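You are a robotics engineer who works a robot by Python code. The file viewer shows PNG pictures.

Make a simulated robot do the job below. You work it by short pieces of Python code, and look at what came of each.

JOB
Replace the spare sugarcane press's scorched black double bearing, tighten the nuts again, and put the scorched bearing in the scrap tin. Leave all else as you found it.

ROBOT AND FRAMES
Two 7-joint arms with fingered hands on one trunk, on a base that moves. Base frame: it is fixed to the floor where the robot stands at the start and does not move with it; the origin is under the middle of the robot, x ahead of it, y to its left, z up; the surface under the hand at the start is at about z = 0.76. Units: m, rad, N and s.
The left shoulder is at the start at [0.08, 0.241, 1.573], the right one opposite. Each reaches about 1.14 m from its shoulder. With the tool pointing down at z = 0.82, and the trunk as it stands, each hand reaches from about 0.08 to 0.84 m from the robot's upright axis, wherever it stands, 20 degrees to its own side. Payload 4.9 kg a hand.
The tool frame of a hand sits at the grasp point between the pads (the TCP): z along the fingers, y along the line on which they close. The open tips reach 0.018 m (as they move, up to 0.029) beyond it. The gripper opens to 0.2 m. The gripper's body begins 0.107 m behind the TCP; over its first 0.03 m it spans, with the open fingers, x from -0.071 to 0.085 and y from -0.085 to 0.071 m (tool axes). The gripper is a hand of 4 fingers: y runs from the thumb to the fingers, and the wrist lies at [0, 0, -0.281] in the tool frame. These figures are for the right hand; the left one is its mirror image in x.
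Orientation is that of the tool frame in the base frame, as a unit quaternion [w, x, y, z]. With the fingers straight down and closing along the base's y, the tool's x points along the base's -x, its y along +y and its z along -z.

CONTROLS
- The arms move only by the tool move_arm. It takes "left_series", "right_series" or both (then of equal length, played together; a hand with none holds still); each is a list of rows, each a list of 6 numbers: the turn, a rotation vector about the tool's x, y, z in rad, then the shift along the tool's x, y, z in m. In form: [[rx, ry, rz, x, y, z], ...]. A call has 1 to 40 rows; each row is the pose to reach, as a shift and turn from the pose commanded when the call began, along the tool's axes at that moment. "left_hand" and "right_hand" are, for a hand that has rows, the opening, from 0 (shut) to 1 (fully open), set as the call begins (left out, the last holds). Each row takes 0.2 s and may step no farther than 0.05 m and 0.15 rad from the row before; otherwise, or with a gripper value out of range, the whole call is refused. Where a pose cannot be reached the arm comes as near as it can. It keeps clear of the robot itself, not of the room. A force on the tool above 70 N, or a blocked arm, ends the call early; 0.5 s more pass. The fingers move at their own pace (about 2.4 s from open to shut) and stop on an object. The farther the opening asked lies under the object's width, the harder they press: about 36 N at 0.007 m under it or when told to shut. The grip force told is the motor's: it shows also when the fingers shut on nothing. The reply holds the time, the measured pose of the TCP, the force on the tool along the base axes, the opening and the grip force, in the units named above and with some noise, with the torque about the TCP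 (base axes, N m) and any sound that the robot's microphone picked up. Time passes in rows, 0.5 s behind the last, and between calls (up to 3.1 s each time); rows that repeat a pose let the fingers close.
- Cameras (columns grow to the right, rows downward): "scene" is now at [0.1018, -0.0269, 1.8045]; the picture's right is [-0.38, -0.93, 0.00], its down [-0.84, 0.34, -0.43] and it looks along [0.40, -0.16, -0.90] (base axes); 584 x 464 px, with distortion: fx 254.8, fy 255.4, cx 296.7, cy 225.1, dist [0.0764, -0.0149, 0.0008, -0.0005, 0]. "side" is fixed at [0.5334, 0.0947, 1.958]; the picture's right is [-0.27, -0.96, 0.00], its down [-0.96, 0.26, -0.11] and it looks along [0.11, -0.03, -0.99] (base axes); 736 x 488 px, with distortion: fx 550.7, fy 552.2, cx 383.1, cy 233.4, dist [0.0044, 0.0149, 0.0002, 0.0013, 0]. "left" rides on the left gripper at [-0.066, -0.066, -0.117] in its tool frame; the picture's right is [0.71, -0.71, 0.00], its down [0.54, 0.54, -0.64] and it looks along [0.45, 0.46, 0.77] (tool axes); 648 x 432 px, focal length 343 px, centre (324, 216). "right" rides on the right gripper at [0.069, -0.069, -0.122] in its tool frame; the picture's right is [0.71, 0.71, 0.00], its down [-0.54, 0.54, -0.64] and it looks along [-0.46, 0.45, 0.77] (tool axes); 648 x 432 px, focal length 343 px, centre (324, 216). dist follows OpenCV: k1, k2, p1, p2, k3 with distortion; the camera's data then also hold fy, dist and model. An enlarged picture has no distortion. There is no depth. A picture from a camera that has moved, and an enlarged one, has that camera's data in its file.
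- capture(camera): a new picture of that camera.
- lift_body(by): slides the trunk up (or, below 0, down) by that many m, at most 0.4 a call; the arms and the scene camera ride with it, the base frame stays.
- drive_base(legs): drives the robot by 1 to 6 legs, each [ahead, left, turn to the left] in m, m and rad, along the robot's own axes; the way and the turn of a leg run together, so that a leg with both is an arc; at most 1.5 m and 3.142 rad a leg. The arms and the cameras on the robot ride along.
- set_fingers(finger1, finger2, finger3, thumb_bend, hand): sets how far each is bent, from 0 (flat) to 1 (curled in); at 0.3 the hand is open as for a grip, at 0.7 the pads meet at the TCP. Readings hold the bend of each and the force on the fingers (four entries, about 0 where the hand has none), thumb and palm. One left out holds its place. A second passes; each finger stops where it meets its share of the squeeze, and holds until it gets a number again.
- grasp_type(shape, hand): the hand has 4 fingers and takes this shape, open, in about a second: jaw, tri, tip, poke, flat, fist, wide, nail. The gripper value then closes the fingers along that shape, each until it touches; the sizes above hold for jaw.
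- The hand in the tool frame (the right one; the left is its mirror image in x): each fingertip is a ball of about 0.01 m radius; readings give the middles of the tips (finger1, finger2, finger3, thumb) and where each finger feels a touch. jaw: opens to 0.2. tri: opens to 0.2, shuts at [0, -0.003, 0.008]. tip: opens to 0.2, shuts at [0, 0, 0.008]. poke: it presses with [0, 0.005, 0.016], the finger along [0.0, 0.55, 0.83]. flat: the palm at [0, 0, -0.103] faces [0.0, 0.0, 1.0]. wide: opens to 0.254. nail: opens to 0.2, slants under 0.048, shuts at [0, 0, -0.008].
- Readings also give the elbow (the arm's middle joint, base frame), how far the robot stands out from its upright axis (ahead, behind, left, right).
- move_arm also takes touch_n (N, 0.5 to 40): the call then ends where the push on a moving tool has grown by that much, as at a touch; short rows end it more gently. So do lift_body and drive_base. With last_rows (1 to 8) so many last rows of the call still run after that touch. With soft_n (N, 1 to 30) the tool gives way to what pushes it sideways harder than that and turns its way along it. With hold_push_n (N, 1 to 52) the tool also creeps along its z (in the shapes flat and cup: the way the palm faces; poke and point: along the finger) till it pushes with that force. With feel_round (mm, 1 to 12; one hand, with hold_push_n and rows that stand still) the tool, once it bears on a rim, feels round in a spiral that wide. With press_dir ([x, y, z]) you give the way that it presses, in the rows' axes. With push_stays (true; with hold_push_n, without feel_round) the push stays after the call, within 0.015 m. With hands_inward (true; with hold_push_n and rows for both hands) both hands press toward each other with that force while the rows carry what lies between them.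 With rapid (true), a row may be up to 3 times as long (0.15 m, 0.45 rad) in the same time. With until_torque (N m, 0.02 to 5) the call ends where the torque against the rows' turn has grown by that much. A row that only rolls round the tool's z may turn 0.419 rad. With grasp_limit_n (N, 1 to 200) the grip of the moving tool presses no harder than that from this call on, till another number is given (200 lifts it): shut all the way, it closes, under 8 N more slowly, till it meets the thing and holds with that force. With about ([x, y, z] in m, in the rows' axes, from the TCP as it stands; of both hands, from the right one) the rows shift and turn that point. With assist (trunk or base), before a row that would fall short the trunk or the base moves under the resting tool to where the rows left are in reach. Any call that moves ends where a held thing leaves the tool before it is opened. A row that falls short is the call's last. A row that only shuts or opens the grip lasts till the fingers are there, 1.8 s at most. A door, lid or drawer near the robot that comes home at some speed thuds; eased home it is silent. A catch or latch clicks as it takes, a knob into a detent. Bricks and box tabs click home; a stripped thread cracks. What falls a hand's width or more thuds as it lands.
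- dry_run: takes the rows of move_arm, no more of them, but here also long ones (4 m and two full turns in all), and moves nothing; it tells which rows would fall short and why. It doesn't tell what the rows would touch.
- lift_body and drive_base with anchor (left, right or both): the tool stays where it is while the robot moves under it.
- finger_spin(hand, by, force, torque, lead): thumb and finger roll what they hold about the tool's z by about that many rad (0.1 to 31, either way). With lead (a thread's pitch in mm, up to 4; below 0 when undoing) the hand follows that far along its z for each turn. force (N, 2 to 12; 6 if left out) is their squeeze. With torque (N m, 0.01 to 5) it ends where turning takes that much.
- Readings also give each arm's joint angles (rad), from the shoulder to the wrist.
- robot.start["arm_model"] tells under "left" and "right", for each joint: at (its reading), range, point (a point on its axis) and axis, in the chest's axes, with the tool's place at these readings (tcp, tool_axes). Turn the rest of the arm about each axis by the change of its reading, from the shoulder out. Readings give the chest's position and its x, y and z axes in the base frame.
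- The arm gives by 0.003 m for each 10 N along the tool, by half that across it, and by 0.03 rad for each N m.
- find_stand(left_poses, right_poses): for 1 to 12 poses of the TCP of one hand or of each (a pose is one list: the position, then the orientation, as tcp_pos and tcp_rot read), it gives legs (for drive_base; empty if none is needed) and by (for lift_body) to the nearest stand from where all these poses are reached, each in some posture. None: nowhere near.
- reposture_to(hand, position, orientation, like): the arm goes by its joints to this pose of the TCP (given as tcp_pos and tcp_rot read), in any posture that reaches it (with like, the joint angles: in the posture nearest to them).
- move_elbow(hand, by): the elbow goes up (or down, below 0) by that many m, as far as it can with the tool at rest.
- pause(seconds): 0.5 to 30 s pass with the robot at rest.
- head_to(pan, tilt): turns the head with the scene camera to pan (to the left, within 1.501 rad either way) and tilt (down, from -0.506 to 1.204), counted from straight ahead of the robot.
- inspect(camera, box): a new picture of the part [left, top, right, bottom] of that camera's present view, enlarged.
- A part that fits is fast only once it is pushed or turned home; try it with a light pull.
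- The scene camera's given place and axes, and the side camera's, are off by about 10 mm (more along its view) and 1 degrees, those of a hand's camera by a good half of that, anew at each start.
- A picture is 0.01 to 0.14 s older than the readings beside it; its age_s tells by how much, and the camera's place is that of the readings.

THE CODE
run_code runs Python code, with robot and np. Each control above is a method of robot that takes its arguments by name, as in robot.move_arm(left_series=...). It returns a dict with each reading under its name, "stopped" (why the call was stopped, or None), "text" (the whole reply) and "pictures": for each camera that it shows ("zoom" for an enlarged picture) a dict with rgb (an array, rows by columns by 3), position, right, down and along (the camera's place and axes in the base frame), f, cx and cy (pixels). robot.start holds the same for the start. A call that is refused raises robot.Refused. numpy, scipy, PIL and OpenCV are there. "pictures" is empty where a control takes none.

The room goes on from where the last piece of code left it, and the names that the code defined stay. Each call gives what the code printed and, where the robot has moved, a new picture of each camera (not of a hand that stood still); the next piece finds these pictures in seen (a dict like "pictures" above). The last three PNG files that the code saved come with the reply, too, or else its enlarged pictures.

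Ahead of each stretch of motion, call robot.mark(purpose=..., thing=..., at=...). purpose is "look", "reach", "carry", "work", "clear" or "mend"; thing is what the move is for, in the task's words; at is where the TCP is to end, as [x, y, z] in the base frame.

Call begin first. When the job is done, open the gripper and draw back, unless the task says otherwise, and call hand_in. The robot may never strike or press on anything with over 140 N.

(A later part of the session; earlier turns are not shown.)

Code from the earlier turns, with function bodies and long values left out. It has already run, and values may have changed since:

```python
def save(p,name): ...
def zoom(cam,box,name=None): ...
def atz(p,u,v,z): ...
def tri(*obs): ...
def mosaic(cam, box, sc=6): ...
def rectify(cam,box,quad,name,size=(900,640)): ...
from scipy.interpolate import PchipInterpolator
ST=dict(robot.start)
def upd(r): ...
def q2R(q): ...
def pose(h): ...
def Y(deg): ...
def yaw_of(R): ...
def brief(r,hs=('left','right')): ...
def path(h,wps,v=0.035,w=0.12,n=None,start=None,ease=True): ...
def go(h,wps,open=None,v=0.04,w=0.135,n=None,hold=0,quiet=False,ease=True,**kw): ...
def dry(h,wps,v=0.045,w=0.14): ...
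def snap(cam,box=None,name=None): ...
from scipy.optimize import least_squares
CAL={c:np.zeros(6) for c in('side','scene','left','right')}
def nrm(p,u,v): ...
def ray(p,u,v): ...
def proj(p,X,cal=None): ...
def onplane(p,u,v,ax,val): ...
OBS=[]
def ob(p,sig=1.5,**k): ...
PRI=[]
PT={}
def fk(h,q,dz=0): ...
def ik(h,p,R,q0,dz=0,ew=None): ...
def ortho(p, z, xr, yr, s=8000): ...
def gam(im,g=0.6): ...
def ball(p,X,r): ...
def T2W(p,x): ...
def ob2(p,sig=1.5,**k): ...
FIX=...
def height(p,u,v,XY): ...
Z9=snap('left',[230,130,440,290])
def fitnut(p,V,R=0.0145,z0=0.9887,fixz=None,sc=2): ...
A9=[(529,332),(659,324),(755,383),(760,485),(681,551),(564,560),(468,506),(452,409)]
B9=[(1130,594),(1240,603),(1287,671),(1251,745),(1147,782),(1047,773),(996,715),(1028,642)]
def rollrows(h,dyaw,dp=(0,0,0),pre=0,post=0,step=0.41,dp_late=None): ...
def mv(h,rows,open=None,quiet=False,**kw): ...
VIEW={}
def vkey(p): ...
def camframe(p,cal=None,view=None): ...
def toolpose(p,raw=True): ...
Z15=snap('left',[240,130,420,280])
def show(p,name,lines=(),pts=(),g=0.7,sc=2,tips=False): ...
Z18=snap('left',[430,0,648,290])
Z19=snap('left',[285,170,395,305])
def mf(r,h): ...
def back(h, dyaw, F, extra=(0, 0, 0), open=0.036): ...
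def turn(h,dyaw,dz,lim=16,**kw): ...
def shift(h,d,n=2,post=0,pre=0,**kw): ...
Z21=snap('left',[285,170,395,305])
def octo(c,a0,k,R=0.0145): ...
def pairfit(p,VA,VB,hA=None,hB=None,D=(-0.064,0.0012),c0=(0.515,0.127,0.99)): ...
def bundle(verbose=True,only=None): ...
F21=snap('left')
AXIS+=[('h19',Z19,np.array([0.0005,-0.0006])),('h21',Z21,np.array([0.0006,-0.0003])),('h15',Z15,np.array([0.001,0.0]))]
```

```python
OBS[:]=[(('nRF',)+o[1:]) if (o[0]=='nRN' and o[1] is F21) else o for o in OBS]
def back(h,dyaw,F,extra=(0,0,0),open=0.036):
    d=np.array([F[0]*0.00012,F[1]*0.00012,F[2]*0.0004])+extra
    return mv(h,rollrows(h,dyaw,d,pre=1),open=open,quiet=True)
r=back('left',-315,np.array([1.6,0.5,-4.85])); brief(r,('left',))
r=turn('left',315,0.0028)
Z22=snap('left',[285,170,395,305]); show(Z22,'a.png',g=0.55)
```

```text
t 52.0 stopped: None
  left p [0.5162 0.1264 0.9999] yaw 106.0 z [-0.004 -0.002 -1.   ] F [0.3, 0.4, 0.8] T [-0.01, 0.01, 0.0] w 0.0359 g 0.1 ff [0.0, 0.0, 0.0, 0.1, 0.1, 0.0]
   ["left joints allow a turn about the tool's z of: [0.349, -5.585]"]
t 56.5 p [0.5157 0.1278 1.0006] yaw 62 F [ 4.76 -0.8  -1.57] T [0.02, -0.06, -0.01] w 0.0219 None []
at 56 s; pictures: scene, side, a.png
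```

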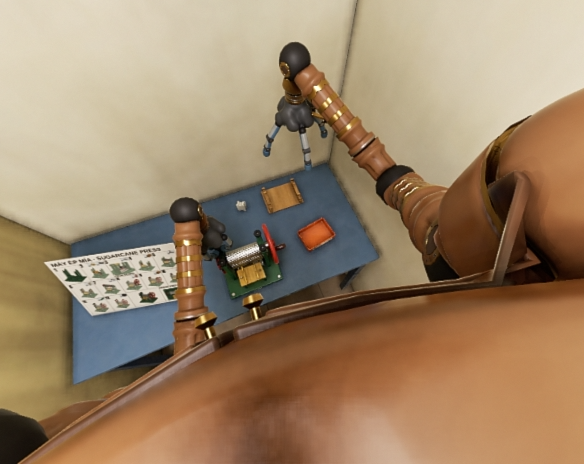

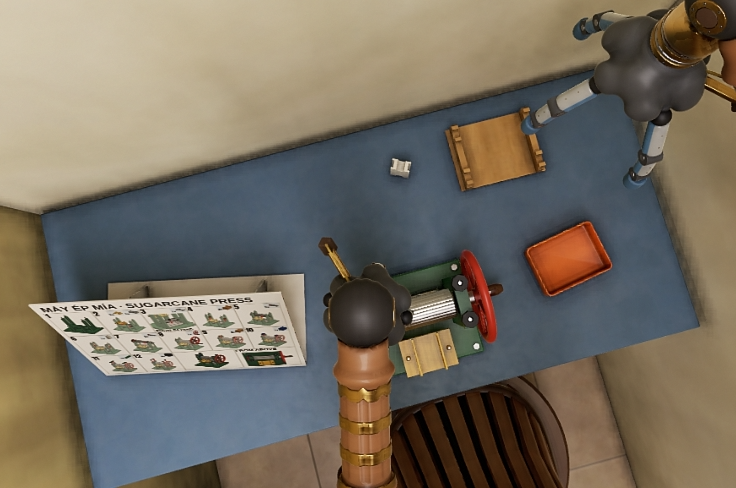

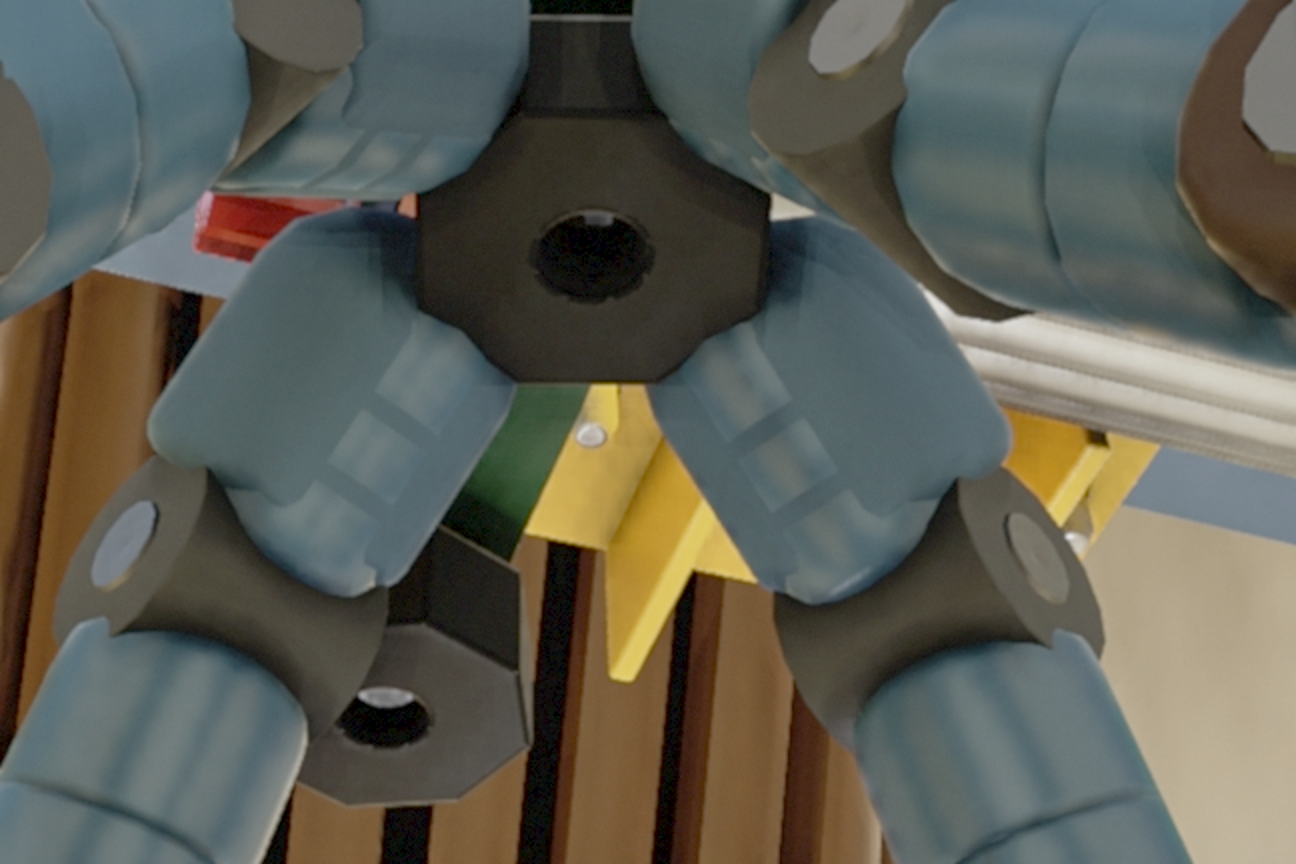

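```python
F=np.array([4.76,-0.8,-1.57]);tot=940
for i in range(2):
    r=back('left',-315,F,extra=(0,0,-0.002 if i==0 else -0.0006))
    r=turn('left',315,0.003);F=mf(r,'left');tot+=315
    p=snap('left',[285,170,395,305]); show(p,'ab'[i]+'.png',g=0.55,sc=1)
    if F[2]>-0.8: break
print(tot)
```

```text
t 66.3 p [0.5163 0.1265 1.0012] yaw 61 F [-0.29 -0.12 -0.29] T [0.04, -0.01, -0.01] w 0.0223 None []
1255
at 66 s; pictures: scene, side, a.png
```

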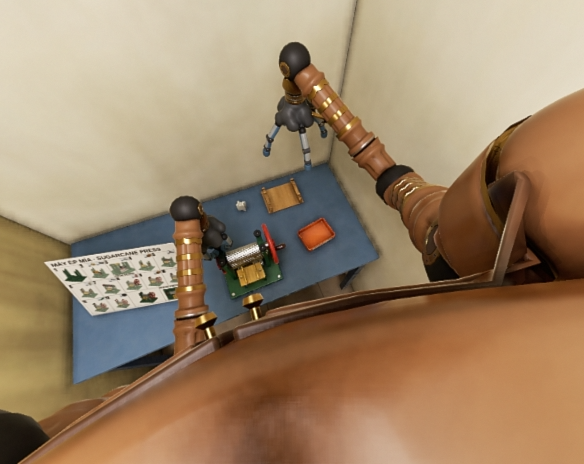

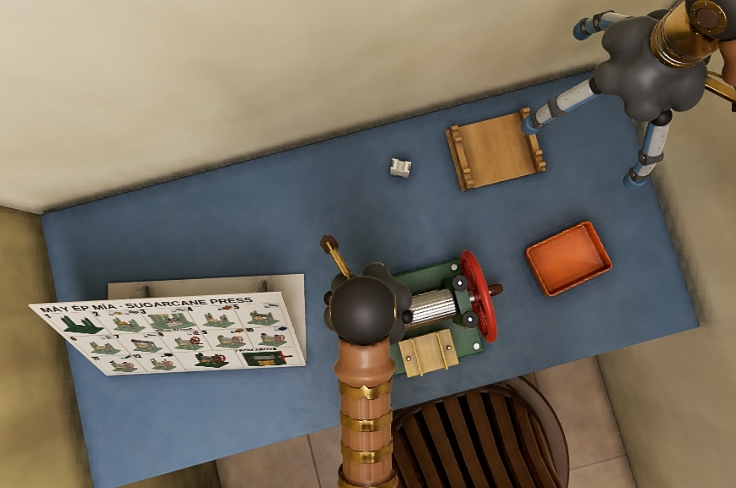

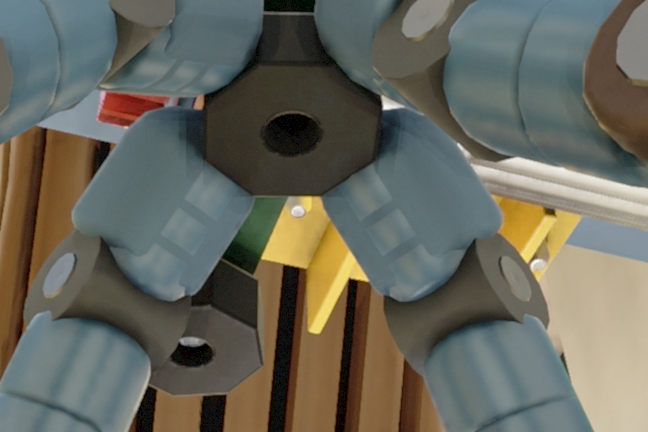

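```python
robot.mark(purpose='carry',thing='far left nut',at=[0.635,0.135,0.78])
r=shift('left',(0,0,0.014),n=3,touch_n=5)
if r['stopped'] is None:
    r=go('left',[((0.55,0.128,1.022),Y(55)),((0.625,0.135,0.98),Y(48)),((0.635,0.135,0.88),Y(45)),((0.635,0.135,0.795),Y(45))],v=0.035)
    Z23=snap('left',[285,170,395,305]); show(Z23,'a.png',g=0.55,sc=1); print(ST['chest position'],ST['left_joint angles'])
```

```text
t 67.4 stopped: None
  left p [0.5173 0.1261 1.0146] yaw 60.8 z [-0.004 -0.    -1.   ] F [0.1, -0.1, -0.8] T [0.0, 0.05, 0.0] w 0.0224 g 10.9 ff [8.6, 13.0, 10.6, 0.0, 13.1, 0.0]
   ["left joints allow a turn about the tool's z of: [5.76, 0.0]"]
t 69.9 stopped: None
  left p [0.6367 0.1341 0.7939] yaw 45.3 z [-0.002 -0.001 -1.   ] F [0.8, 0.2, 0.2] T [0.02, -0.01, 0.03] w 0.0224 g 11.3 ff [11.9, 16.2, 13.7, 0.0, 17.0, 0.0]
   ["left joints allow a turn about the tool's z of: [5.76, -0.524]"]
[0.0065, -0.001, 1.6623] [-0.257, 0.335, 0.11, 0.899, -0.038, -1.229, 2.525]
at 70 s; pictures: scene, left, side, a.png
```

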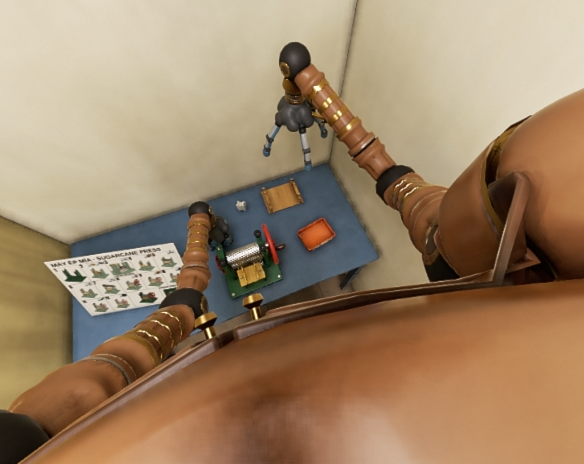

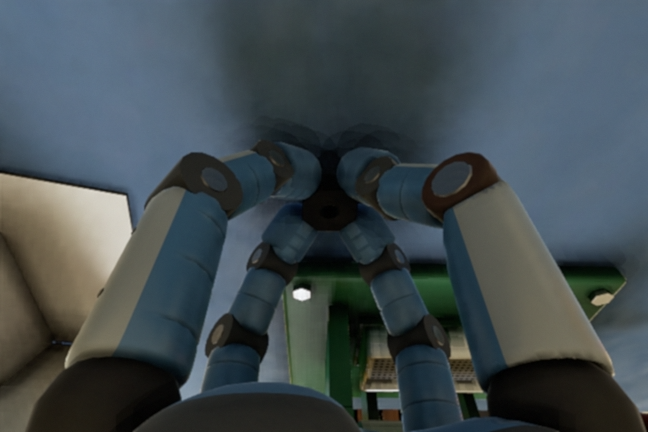

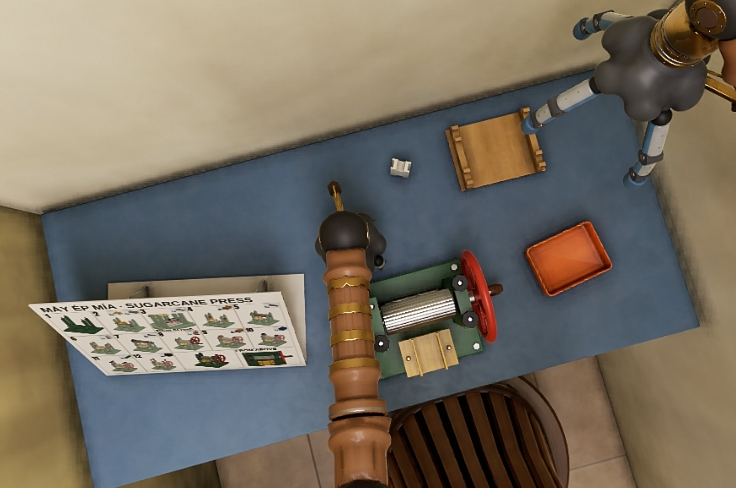

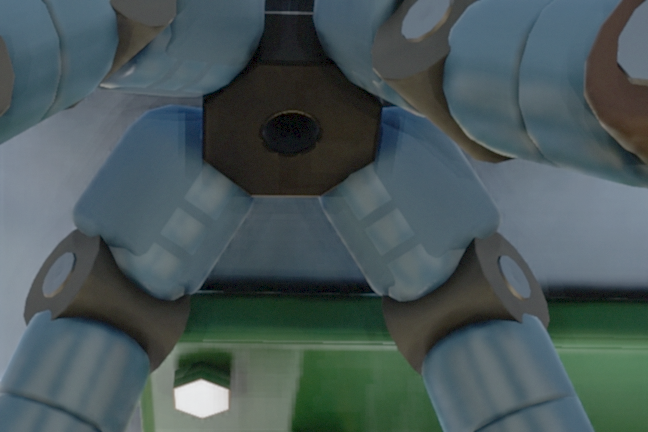

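```python
F23=snap('left')
r=shift('left',(0,0,-0.022),n=6,touch_n=2.5)
Z24=snap('left',[285,150,395,285]); show(Z24,'a.png',g=0.55,sc=1); print(ST['left_fingertips'],toolpose(Z24)[0])
```

```text
t 71.6 stopped: stopped in row 6 (left hand): the force on the tool changed by as much as was asked; the commanded pose now lies on the row's line, as far along as the tool got
  left p [0.6358 0.1354 0.7793] yaw 45.4 z [ 0.001 -0.002 -1.   ] F [0.2, 1.1, 0.8] T [-0.02, -0.01, 0.01] w 0.0232 g 12.7 ff [9.7, 14.1, 11.8, 0.0, 15.8, 0.0]
   ["left joints allow a turn about the tool's z of: [5.76, -0.524]", "stopped in row 6 (left hand): the force on the tool changed by as much as was asked; the commanded pose now lies on the row's line, as far along as the tool got"]
[[-0.0199, -0.0013, 0.0074], [-0.0007, 0.0196, 0.0069], [0.0219, -0.0004, 0.0077], [0.0007, -0.0207, 0.0079]] [0.6369 0.1359 0.7798]
at 72 s; pictures: scene, left, side, a.png
```

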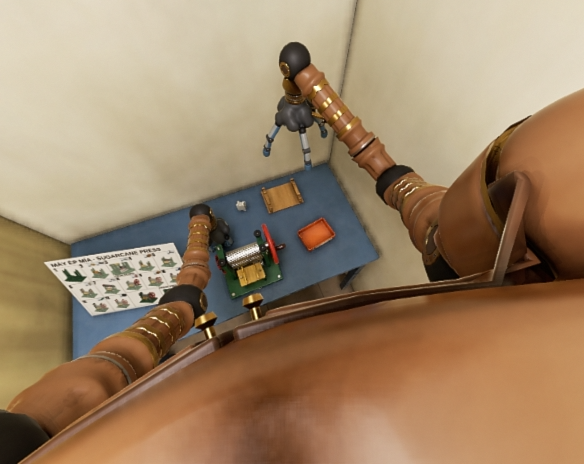

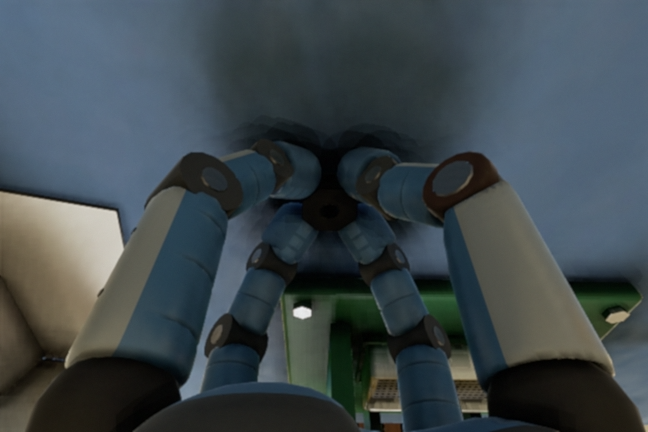

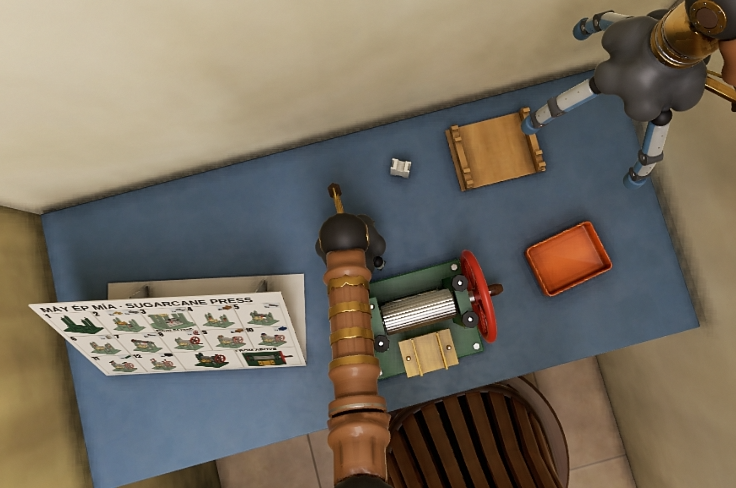

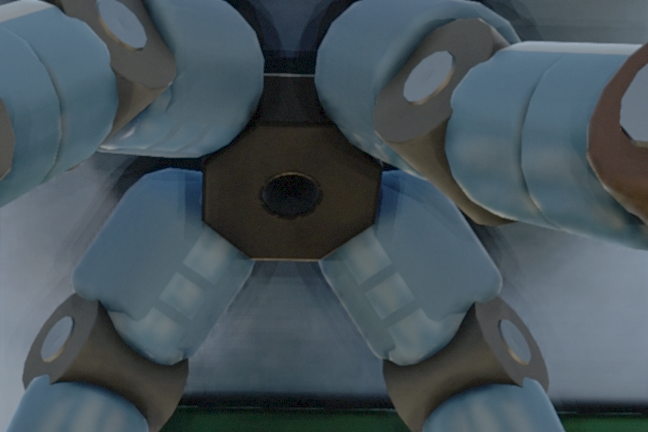

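```python
CMD={h:pose(h)[0] for h in('left','right')};YAW={'left':45.3,'right':0.0}
def sync(h,r,pred=None,dyaw=0):
    P,R=pose(h);F=mf(r,h);m=P-np.array([F[0]*.00015,F[1]*.00015,F[2]*.0003])*(np.linalg.norm(F)>1.5)
    if pred is None or r['stopped'] or np.linalg.norm(pred-m)>0.004: CMD[h]=m
    else: g=0.35 if np.linalg.norm(F)<2 else 0.1;CMD[h]=pred+(m-pred)*g
    y=yaw_of(R);t=YAW[h]+dyaw;y=t+(y-t+180)%360-180
    YAW[h]=y if (r['stopped'] or abs(y-t)>1.5) else t+0.3*(y-t)
def rows_for(h,wps,v=0.04,w=0.38,pre=0,post=0,ease=True):
    """wps: [(x,y,z[,yaw])], tool stays upright, yaw unwrapped"""
    R=pose(h)[1];X=[np.r_[CMD[h],YAW[h]]]
    for q in wps: X.append(np.r_[q[:3],q[3] if len(q)>3 else X[-1][3]])
    X=np.array(X,float);D=np.diff(X,axis=0)
    s=np.r_[0,np.cumsum(np.maximum(np.maximum(np.linalg.norm(D[:,:3],axis=1)/v,np.abs(np.radians(D[:,3]))/w),1e-3))]
    f=PchipInterpolator(s,X);N=max(1,int(np.ceil(s[-1]+(0.9 if ease and s[-1]>1.5 else -1e-6))))
    while True:
        wt=np.ones(N)
        if ease and N>2: wt[0]=.55;wt[-1]=.5
        Q=f(np.r_[0,np.minimum(np.cumsum(wt)/wt.sum(),1)*s[-1]]);d=np.diff(Q,axis=0)
        if np.linalg.norm(d[:,:3],axis=1).max()<0.049 and np.abs(np.radians(d[:,3])).max()<0.415: break
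        N+=1
    Ry=Y(YAW[h])
    rows=[[0,0,float(-np.radians(q[3]-X[0,3])),*map(float,Ry.inv().apply(q[:3]-X[0,:3]))] for q in Q[1:]]
    return [[0.]*6]*pre+rows+[rows[-1]]*post,X[-1]
def line(h,r):
    P,R=pose(h)
    print('t',r['t'],h,P,'yaw %.1f'%YAW[h],'F',mf(r,h).round(1),'T',r[h+'_ft_torque'],'w',r[h+'_width'],'ff',r[h+'_finger forces'],'| cmd',CMD[h],'' if not r['stopped'] else 'STOP '+r['stopped'][:110])
    known=('t:','left_','right_','trunk','robot x','stands','chest','head','left joints','right joints','stopped')
    ex=[l for l in r['text'].split('\n') if l.strip() and not l.startswith(known)]
    if ex: print('   ',ex)
def fly(h,wps,open=None,v=0.04,w=0.38,pre=0,post=0,ease=True,quiet=False,**kw):
    rows,X=rows_for(h,wps,v,w,pre,post,ease)
    r=mv(h,rows,open=open,quiet=True,**kw);sync(h,r,X[:3],X[3]-YAW[h])
    if not quiet: line(h,r)
    return r
def rel(h,d=(0,0,0),dyaw=0,**kw): return fly(h,[np.r_[CMD[h]+np.array(d),YAW[h]+dyaw]],**kw)
PARK={'nutLF':(0.636,0.1355,45.3)}
robot.mark(purpose='clear',thing='far left nut',at=[0.636,0.135,0.82])
r=rel('left',(0,0,0.001),open=0.04,post=2)
Z25=snap('left',[285,150,395,285]); show(Z25,'a.png',g=0.55,sc=1)
robot.mark(purpose='reach',thing='near left nut',at=[0.4528,0.1264,0.997])
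r=fly('left',[(0.636,0.135,0.83,40),(0.63,0.133,0.96,-50),(0.55,0.13,1.035,-150),(0.4528,0.1264,1.02,-248.2)])
Z26=snap('left',[240,110,480,270]); show(Z26,'b.png',pts=list(PT.values()),tips=True)
```

```text
t 72.7 left [0.6363 0.1367 0.7806] yaw 45.3 F [-0.2  0.2  0. ] T [0.0, 0.01, 0.01] w 0.0399 ff [0.1, 0.0, 0.1, 0.0, 0.1, 0.0] | cmd [0.636  0.1359 0.7804] 
Traceback (most recent call last):
  File "code40", line 42, in <module>
    r=fly('left',[(0.636,0.135,0.83,40),(0.63,0.133,0.96,-50),(0.55,0.13,1.035,-150),(0.4528,0.1264,1.02,-248.2)])
  File "code40", line 33, in fly
    r=mv(h,rows,open=open,quiet=True,**kw);sync(h,r,X[:3],X[3]-YAW[h])
  File "code24", line 13, in mv
    r=upd(robot.move_arm(**a,**kw))
          ~~~~~~~~~~~~~~^^^^^^^^^^
Refused: row 3 steps farther than a row can; nothing moved
at 73 s; pictures: scene, left, side, a.png
```

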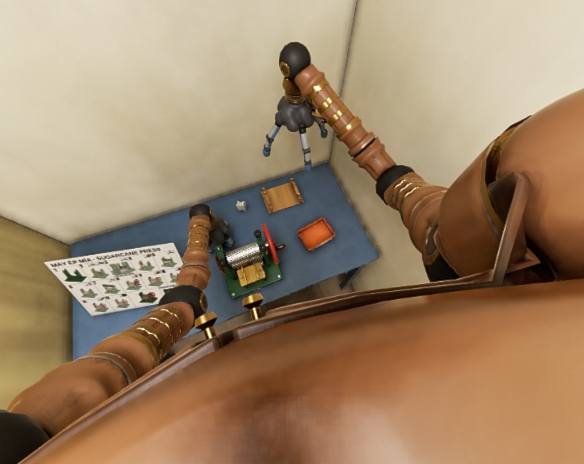

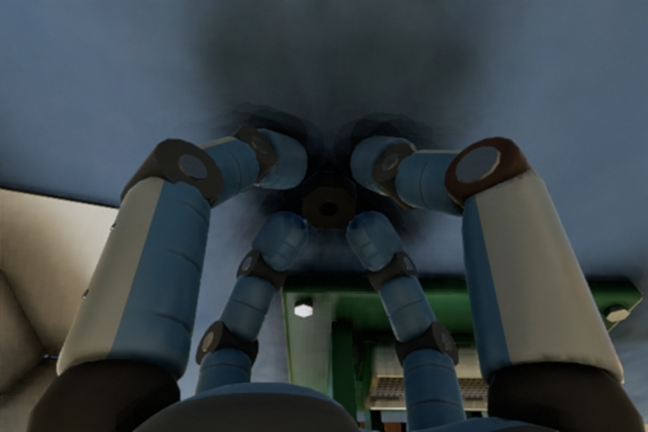

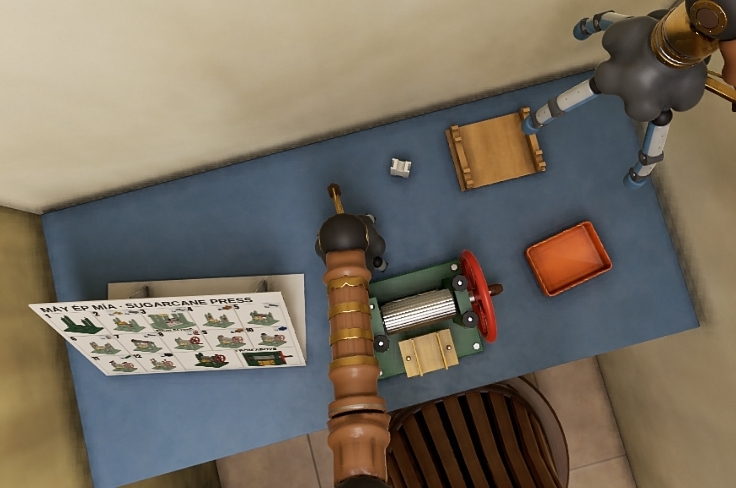

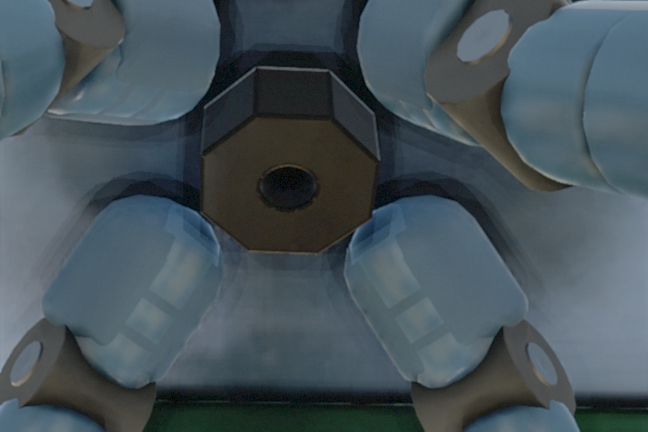

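```python
r=fly('left',[(0.636,0.135,0.83,40),(0.63,0.133,0.96,-50),(0.55,0.13,1.04,-150),(0.4528,0.1264,1.02,-248.2)],w=0.33,rapid=True,post=1)
Z26=snap('left',[240,110,480,270]); show(Z26,'b.png',pts=list(PT.values()),tips=True); print(ST['left_joint angles'],ST['left_elbow'])
```

```text
t 76.9 left [0.4501 0.1275 1.0225] yaw -248.3 F [-0.2 -0.5 -0.2] T [-0.03, -0.02, 0.03] w 0.0405 ff [0.0, 0.1, 0.0, 0.0, 0.0, 0.0] | cmd [0.4519 0.1268 1.0209] 
[-0.038, -0.147, -0.23, 2.035, -0.035, -1.883, -2.51] [0.0499, 0.2329, 1.2136]
at 77 s; pictures: scene, left, side, b.png
```

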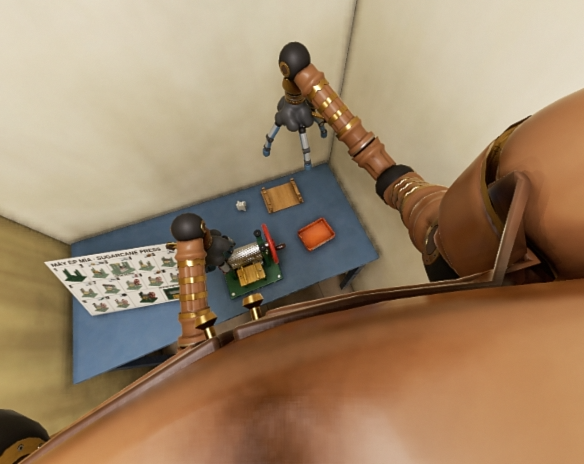

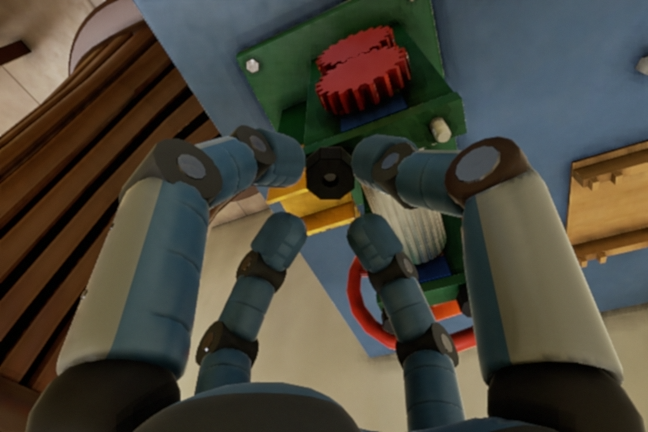

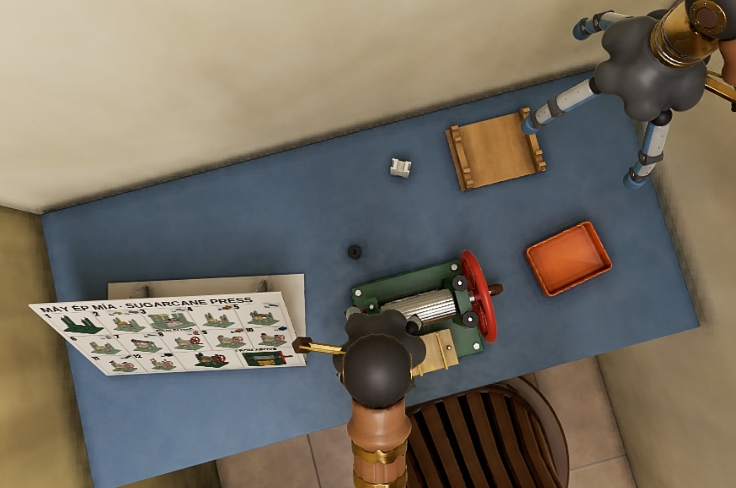

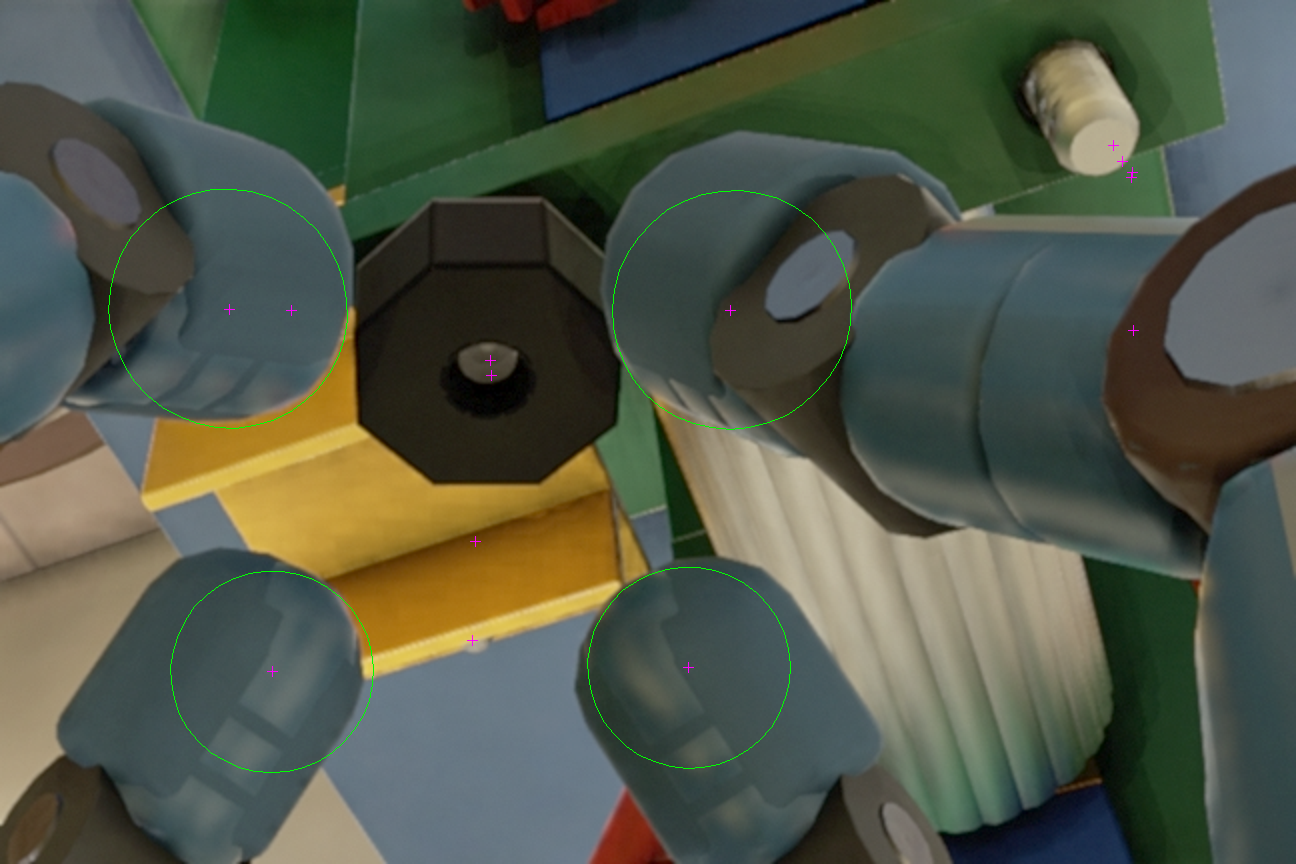

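```python
def sync(h,r,pred=None,dyaw=0):
    P,R=pose(h);F=mf(r,h)
    p=dict(robot.capture(camera=h)['pictures'][h]);p['cam']=h;P=(P+toolpose(p)[0])/2
    m=P-np.array([F[0]*.00015,F[1]*.00015,F[2]*.0004])*(np.linalg.norm(F)>1.5)
    if pred is None or r['stopped'] or np.linalg.norm(pred-m)>0.005: CMD[h]=m
    else:
        g=(0.85 if np.linalg.norm(pred-CMD[h])>0.05 else 0.5) if np.linalg.norm(F)<2 else 0.15
        CMD[h]=pred+(m-pred)*g
    y=yaw_of(R);t=YAW[h]+dyaw;y=t+(y-t+180)%360-180
    YAW[h]=y if (r['stopped'] or abs(y-t)>1.5) else t+0.3*(y-t)
def back(h,dyaw,F,extra=(0,0,0),open=0.036):
    d=np.array([F[0]*0.00012,F[1]*0.00012,F[2]*0.0004])+extra
    r=mv(h,rollrows(h,dyaw,d,pre=1),open=open,quiet=True);sync(h,r,CMD[h]+d,dyaw);return r
def turn(h,dyaw,dz,lim=16,**kw):
    r=mv(h,rollrows(h,dyaw,(0,0,dz),pre=1,post=2),open=0.0,grasp_limit_n=lim,quiet=True,**kw);sync(h,r,CMD[h]+[0,0,dz],dyaw);line(h,r);return r
CMD['left']=(pose('left')[0]+toolpose(Z26)[0])/2;print(CMD['left'])
r=fly('left',[(0.4528,0.1264,1.008),(0.4528,0.1264,0.9965)],v=0.012)
p=snap('left',[285,150,395,285]); show(p,'a.png',g=0.55,sc=1)
robot.mark(purpose='work',thing='near left nut',at=[0.4528,0.1264,1.002])
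r=turn('left',305,0.0022,lim=20)
p=snap('left',[285,150,395,285]); show(p,'b.png',g=0.55,sc=1)
```

```text
[0.451  0.1281 1.0229]
t 78.0 left [0.4523 0.1256 0.9957] yaw -248.3 F [0.8 0.9 3.6] T [0.08, -0.13, 0.04] w 0.0406 ff [0.0, 0.0, 0.0, 0.1, 4.1, 0.0] | cmd [0.4529 0.1264 0.9962] 
t 82.9 left [0.4539 0.128  0.9965] yaw 56.8 F [2.2 5.9 0.7] T [0.01, 0.1, -0.02] w 0.0229 ff [14.0, 26.5, 25.4, 0.0, 16.4, 0.1] | cmd [0.4531 0.1266 0.9981]
at 83 s; pictures: scene, left, side, a.png, b.png
```

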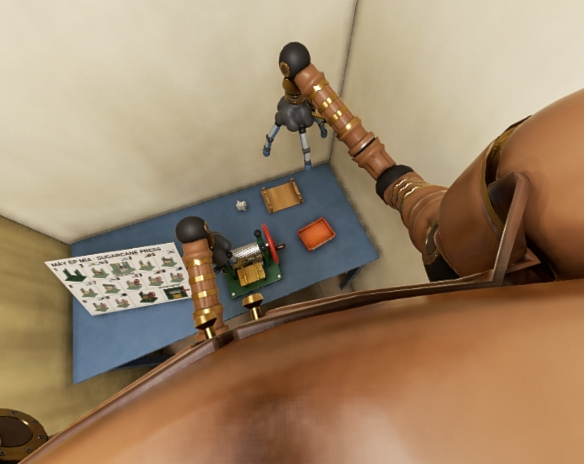

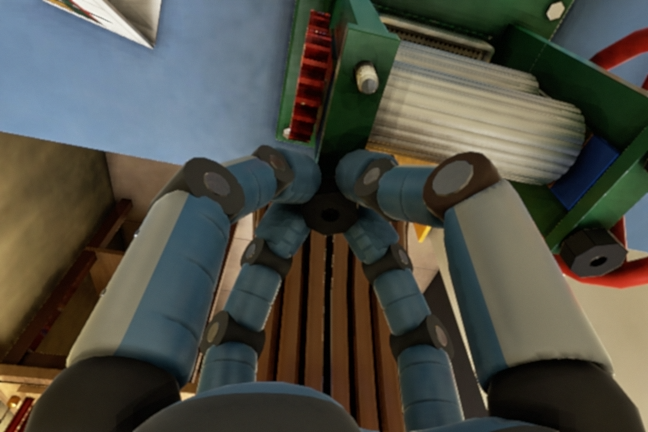

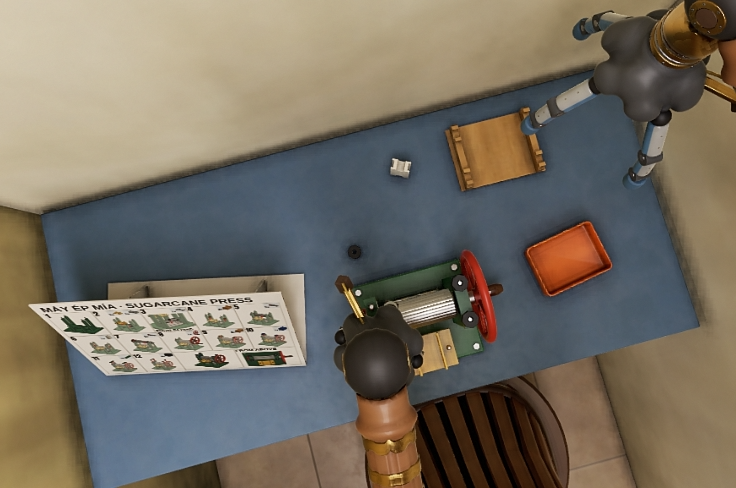

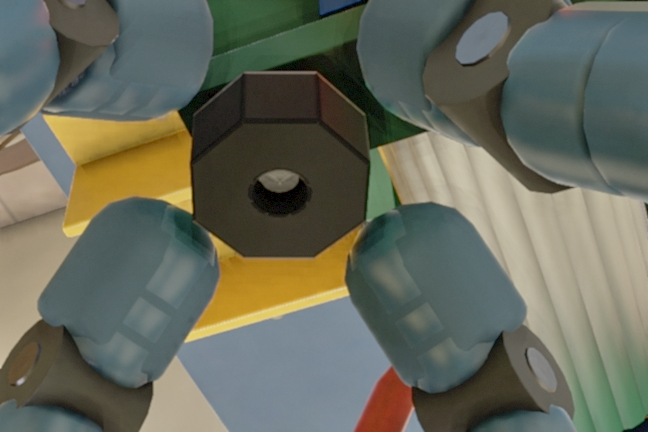

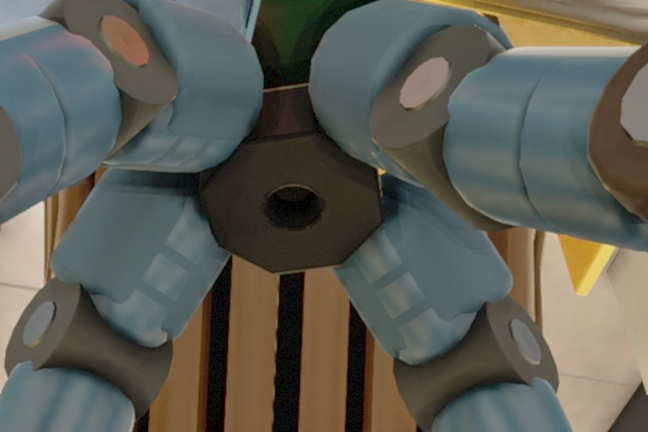

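```python
def undo(h,F,first_back,first_turn,nmax=3,z_extra=0.0):
    for i in range(nmax):
        back(h,first_back if i==0 else -315,F,extra=(0,0,z_extra if i==0 else -0.0004))
        r=turn(h,first_turn if i==0 else 315,0.0026);F=mf(r,h)
        p=snap(h,[285,150,395,285] if h=='left' else [253,150,363,285]); show(p,'abc'[i%3]+'.png',g=0.55,sc=1)
        if np.linalg.norm(F-[0,0,-0.3])<0.7: print('free');break
    return F
F=undo('left',np.array([2.2,5.9,0.7]),-303,305,3,z_extra=0.0005)
```

```text
t 92.4 left [0.4519 0.1262 0.9981] yaw 58.9 F [-2.5 -0.  -2.1] T [0.06, 0.02, -0.01] w 0.0232 ff [14.2, 15.6, 14.6, 0.0, 13.9, 0.1] | cmd [0.4532 0.1266 1.0009] 
t 101.3 left [0.4523 0.1252 1.    ] yaw 58.8 F [-2.8 -1.3 -2.6] T [-0.08, 0.02, -0.04] w 0.0235 ff [12.5, 14.9, 15.1, 0.0, 13.8, 0.0] | cmd [0.453  0.1262 1.0016] 
t 111.6 left [0.4529 0.1249 1.0015] yaw 58.7 F [-0.3  2.1  0.1] T [0.02, -0.01, 0.0] w 0.0232 ff [10.5, 11.1, 8.8, 0.0, 10.6, 0.1] | cmd [0.4527 0.1256 1.0024]
at 112 s; pictures: scene, left, side, a.png, b.png, c.png
```

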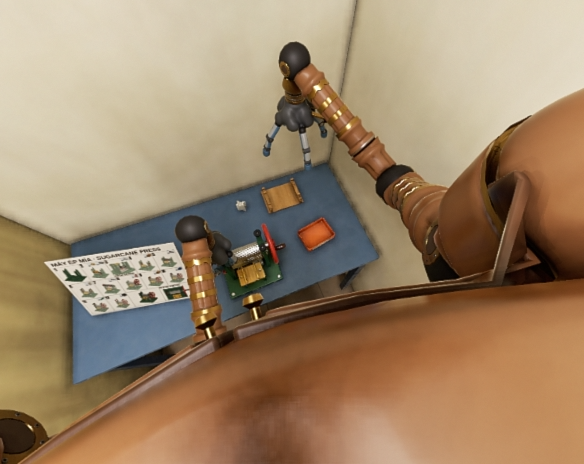

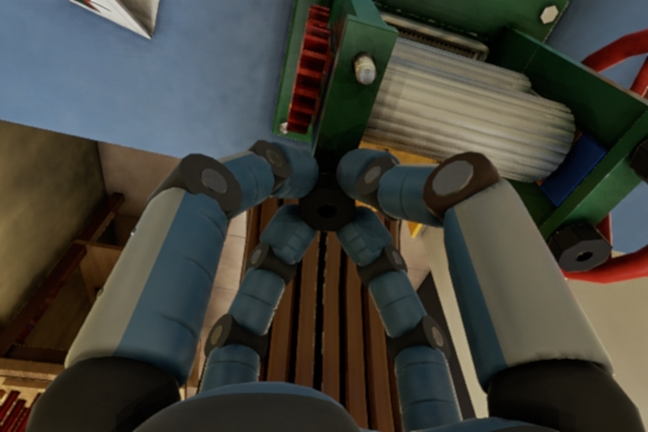

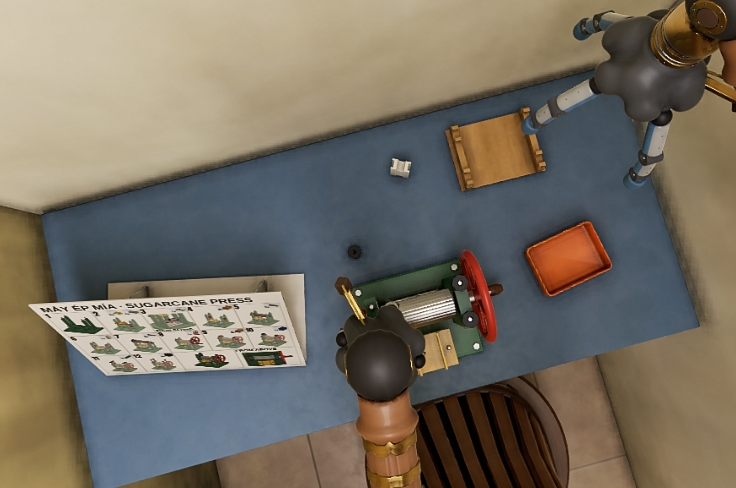

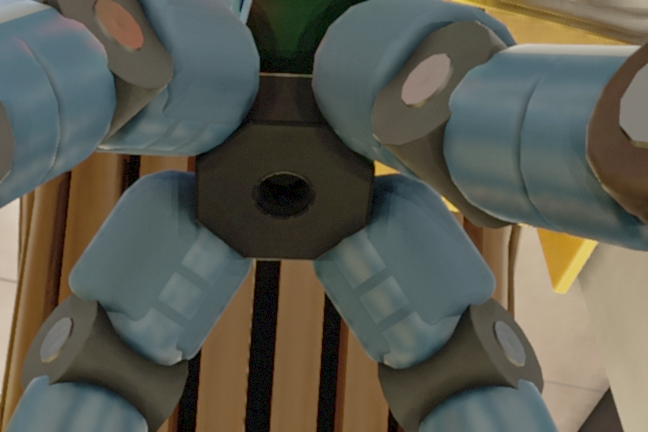

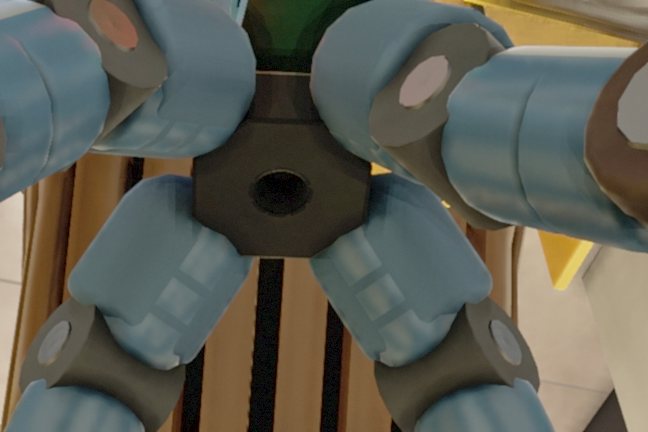

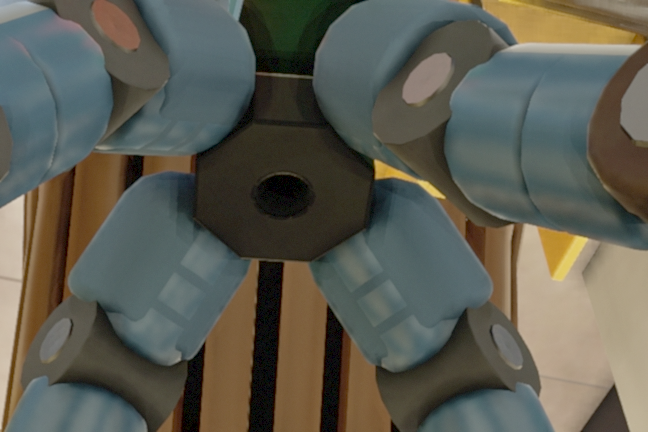

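```python
robot.mark(purpose='carry',thing='near left nut',at=[0.636,0.075,0.78])
r=rel('left',(0,0.0003,0.014),v=0.005,ease=False,touch_n=6)
if r['stopped'] is None and abs(r['left_force'][2])<2:
    r=fly('left',[(0.50,0.115,1.035,55),(0.60,0.085,1.01,48),(0.636,0.075,0.90,45),(0.636,0.075,0.79,45)],v=0.04,w=0.14)
    r=rel('left',(0,0,-0.016),v=0.004,ease=False,touch_n=2.5)
    p=snap('left',[285,150,395,285]); show(p,'a.png',g=0.55,sc=1)
```

```text
t 112.7 left [0.4543 0.1259 1.0156] yaw 58.7 F [-0.3  0.6  0. ] T [-0.02, -0.03, 0.0] w 0.0237 ff [10.1, 10.3, 9.3, 0.1, 11.4, 0.0] | cmd [0.4535 0.1262 1.0164] 
t 115.3 left [0.6362 0.075  0.7907] yaw 45.1 F [ 0.1  0.1 -0.1] T [-0.01, -0.02, 0.0] w 0.0239 ff [14.0, 14.9, 13.2, 0.0, 15.5, 0.0] | cmd [0.6366 0.0742 0.7908] 
t 116.7 left [0.6363 0.0745 0.7791] yaw 45.2 F [-0.1  0.3 -0.1] T [0.02, 0.02, -0.01] w 0.0242 ff [12.3, 13.1, 11.5, 0.0, 13.2, 0.1] | cmd [0.6369 0.0746 0.7797] STOP stopped in row 4 (left hand): the force on the tool changed by as much as was asked; the commanded pose now li
at 117 s; pictures: scene, left, side, a.png
```

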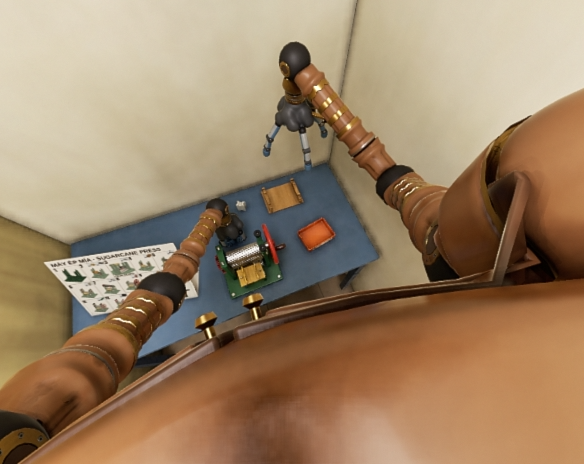

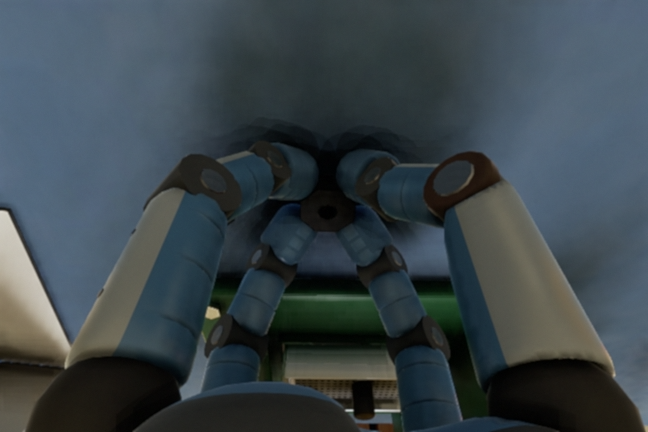

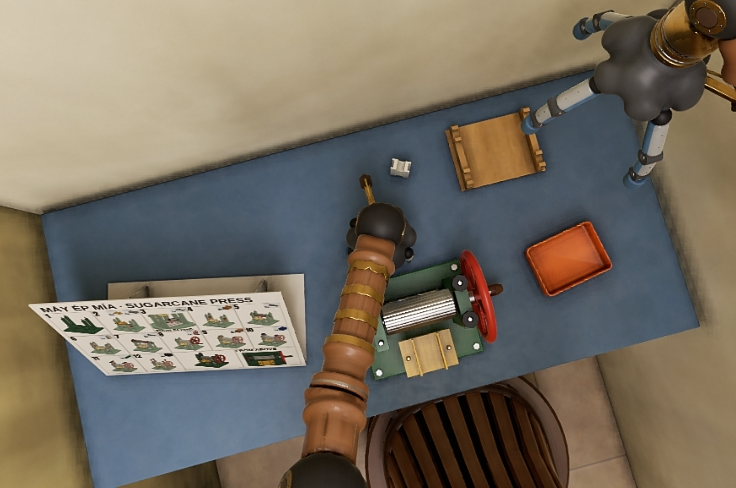

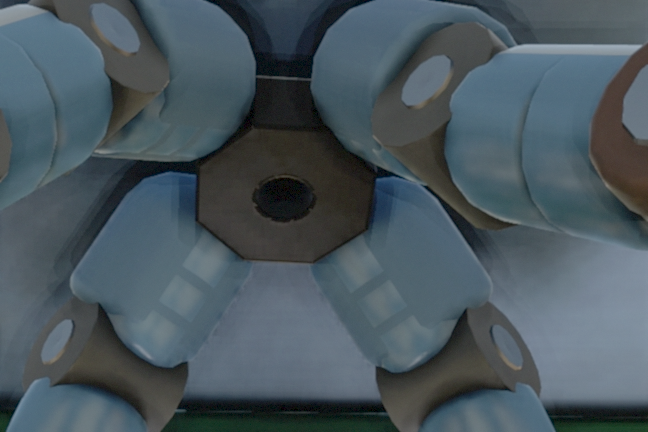

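```python
PARK['nutLN']=(0.6367,0.0746,45.2)
robot.mark(purpose='clear',thing='near left nut',at=[0.636,0.075,0.85])
r=rel('left',(0,0,0.001),open=0.04,post=1,quiet=True)
robot.mark(purpose='reach',thing='left cap',at=[0.4847,0.126,0.985])
r=fly('left',[(0.636,0.075,0.84,44),(0.63,0.085,0.97,20),(0.57,0.11,1.035,-0.7)],w=0.14,v=0.043)
upd(robot.grasp_type(shape='tip',hand='left'))
r=fly('left',[(0.50,0.126,1.03),(0.4847,0.126,1.012)],open=0.042,v=0.014,post=2)
Z27=snap('left',[220,110,460,270]); show(Z27,'a.png',pts=list(PT.values()),tips=True);print(ST['left_fingertips'])
```

```text
Traceback (most recent call last):
  File "code45", line 6, in <module>
    r=fly('left',[(0.636,0.075,0.84,44),(0.63,0.085,0.97,20),(0.57,0.11,1.035,-0.7)],w=0.14,v=0.043)
  File "code40", line 33, in fly
    r=mv(h,rows,open=open,quiet=True,**kw);sync(h,r,X[:3],X[3]-YAW[h])
  File "code24", line 13, in mv
    r=upd(robot.move_arm(**a,**kw))
          ~~~~~~~~~~~~~~^^^^^^^^^^
Refused: row 4 steps farther than a row can; nothing moved
at 118 s; pictures: scene, left, side
```

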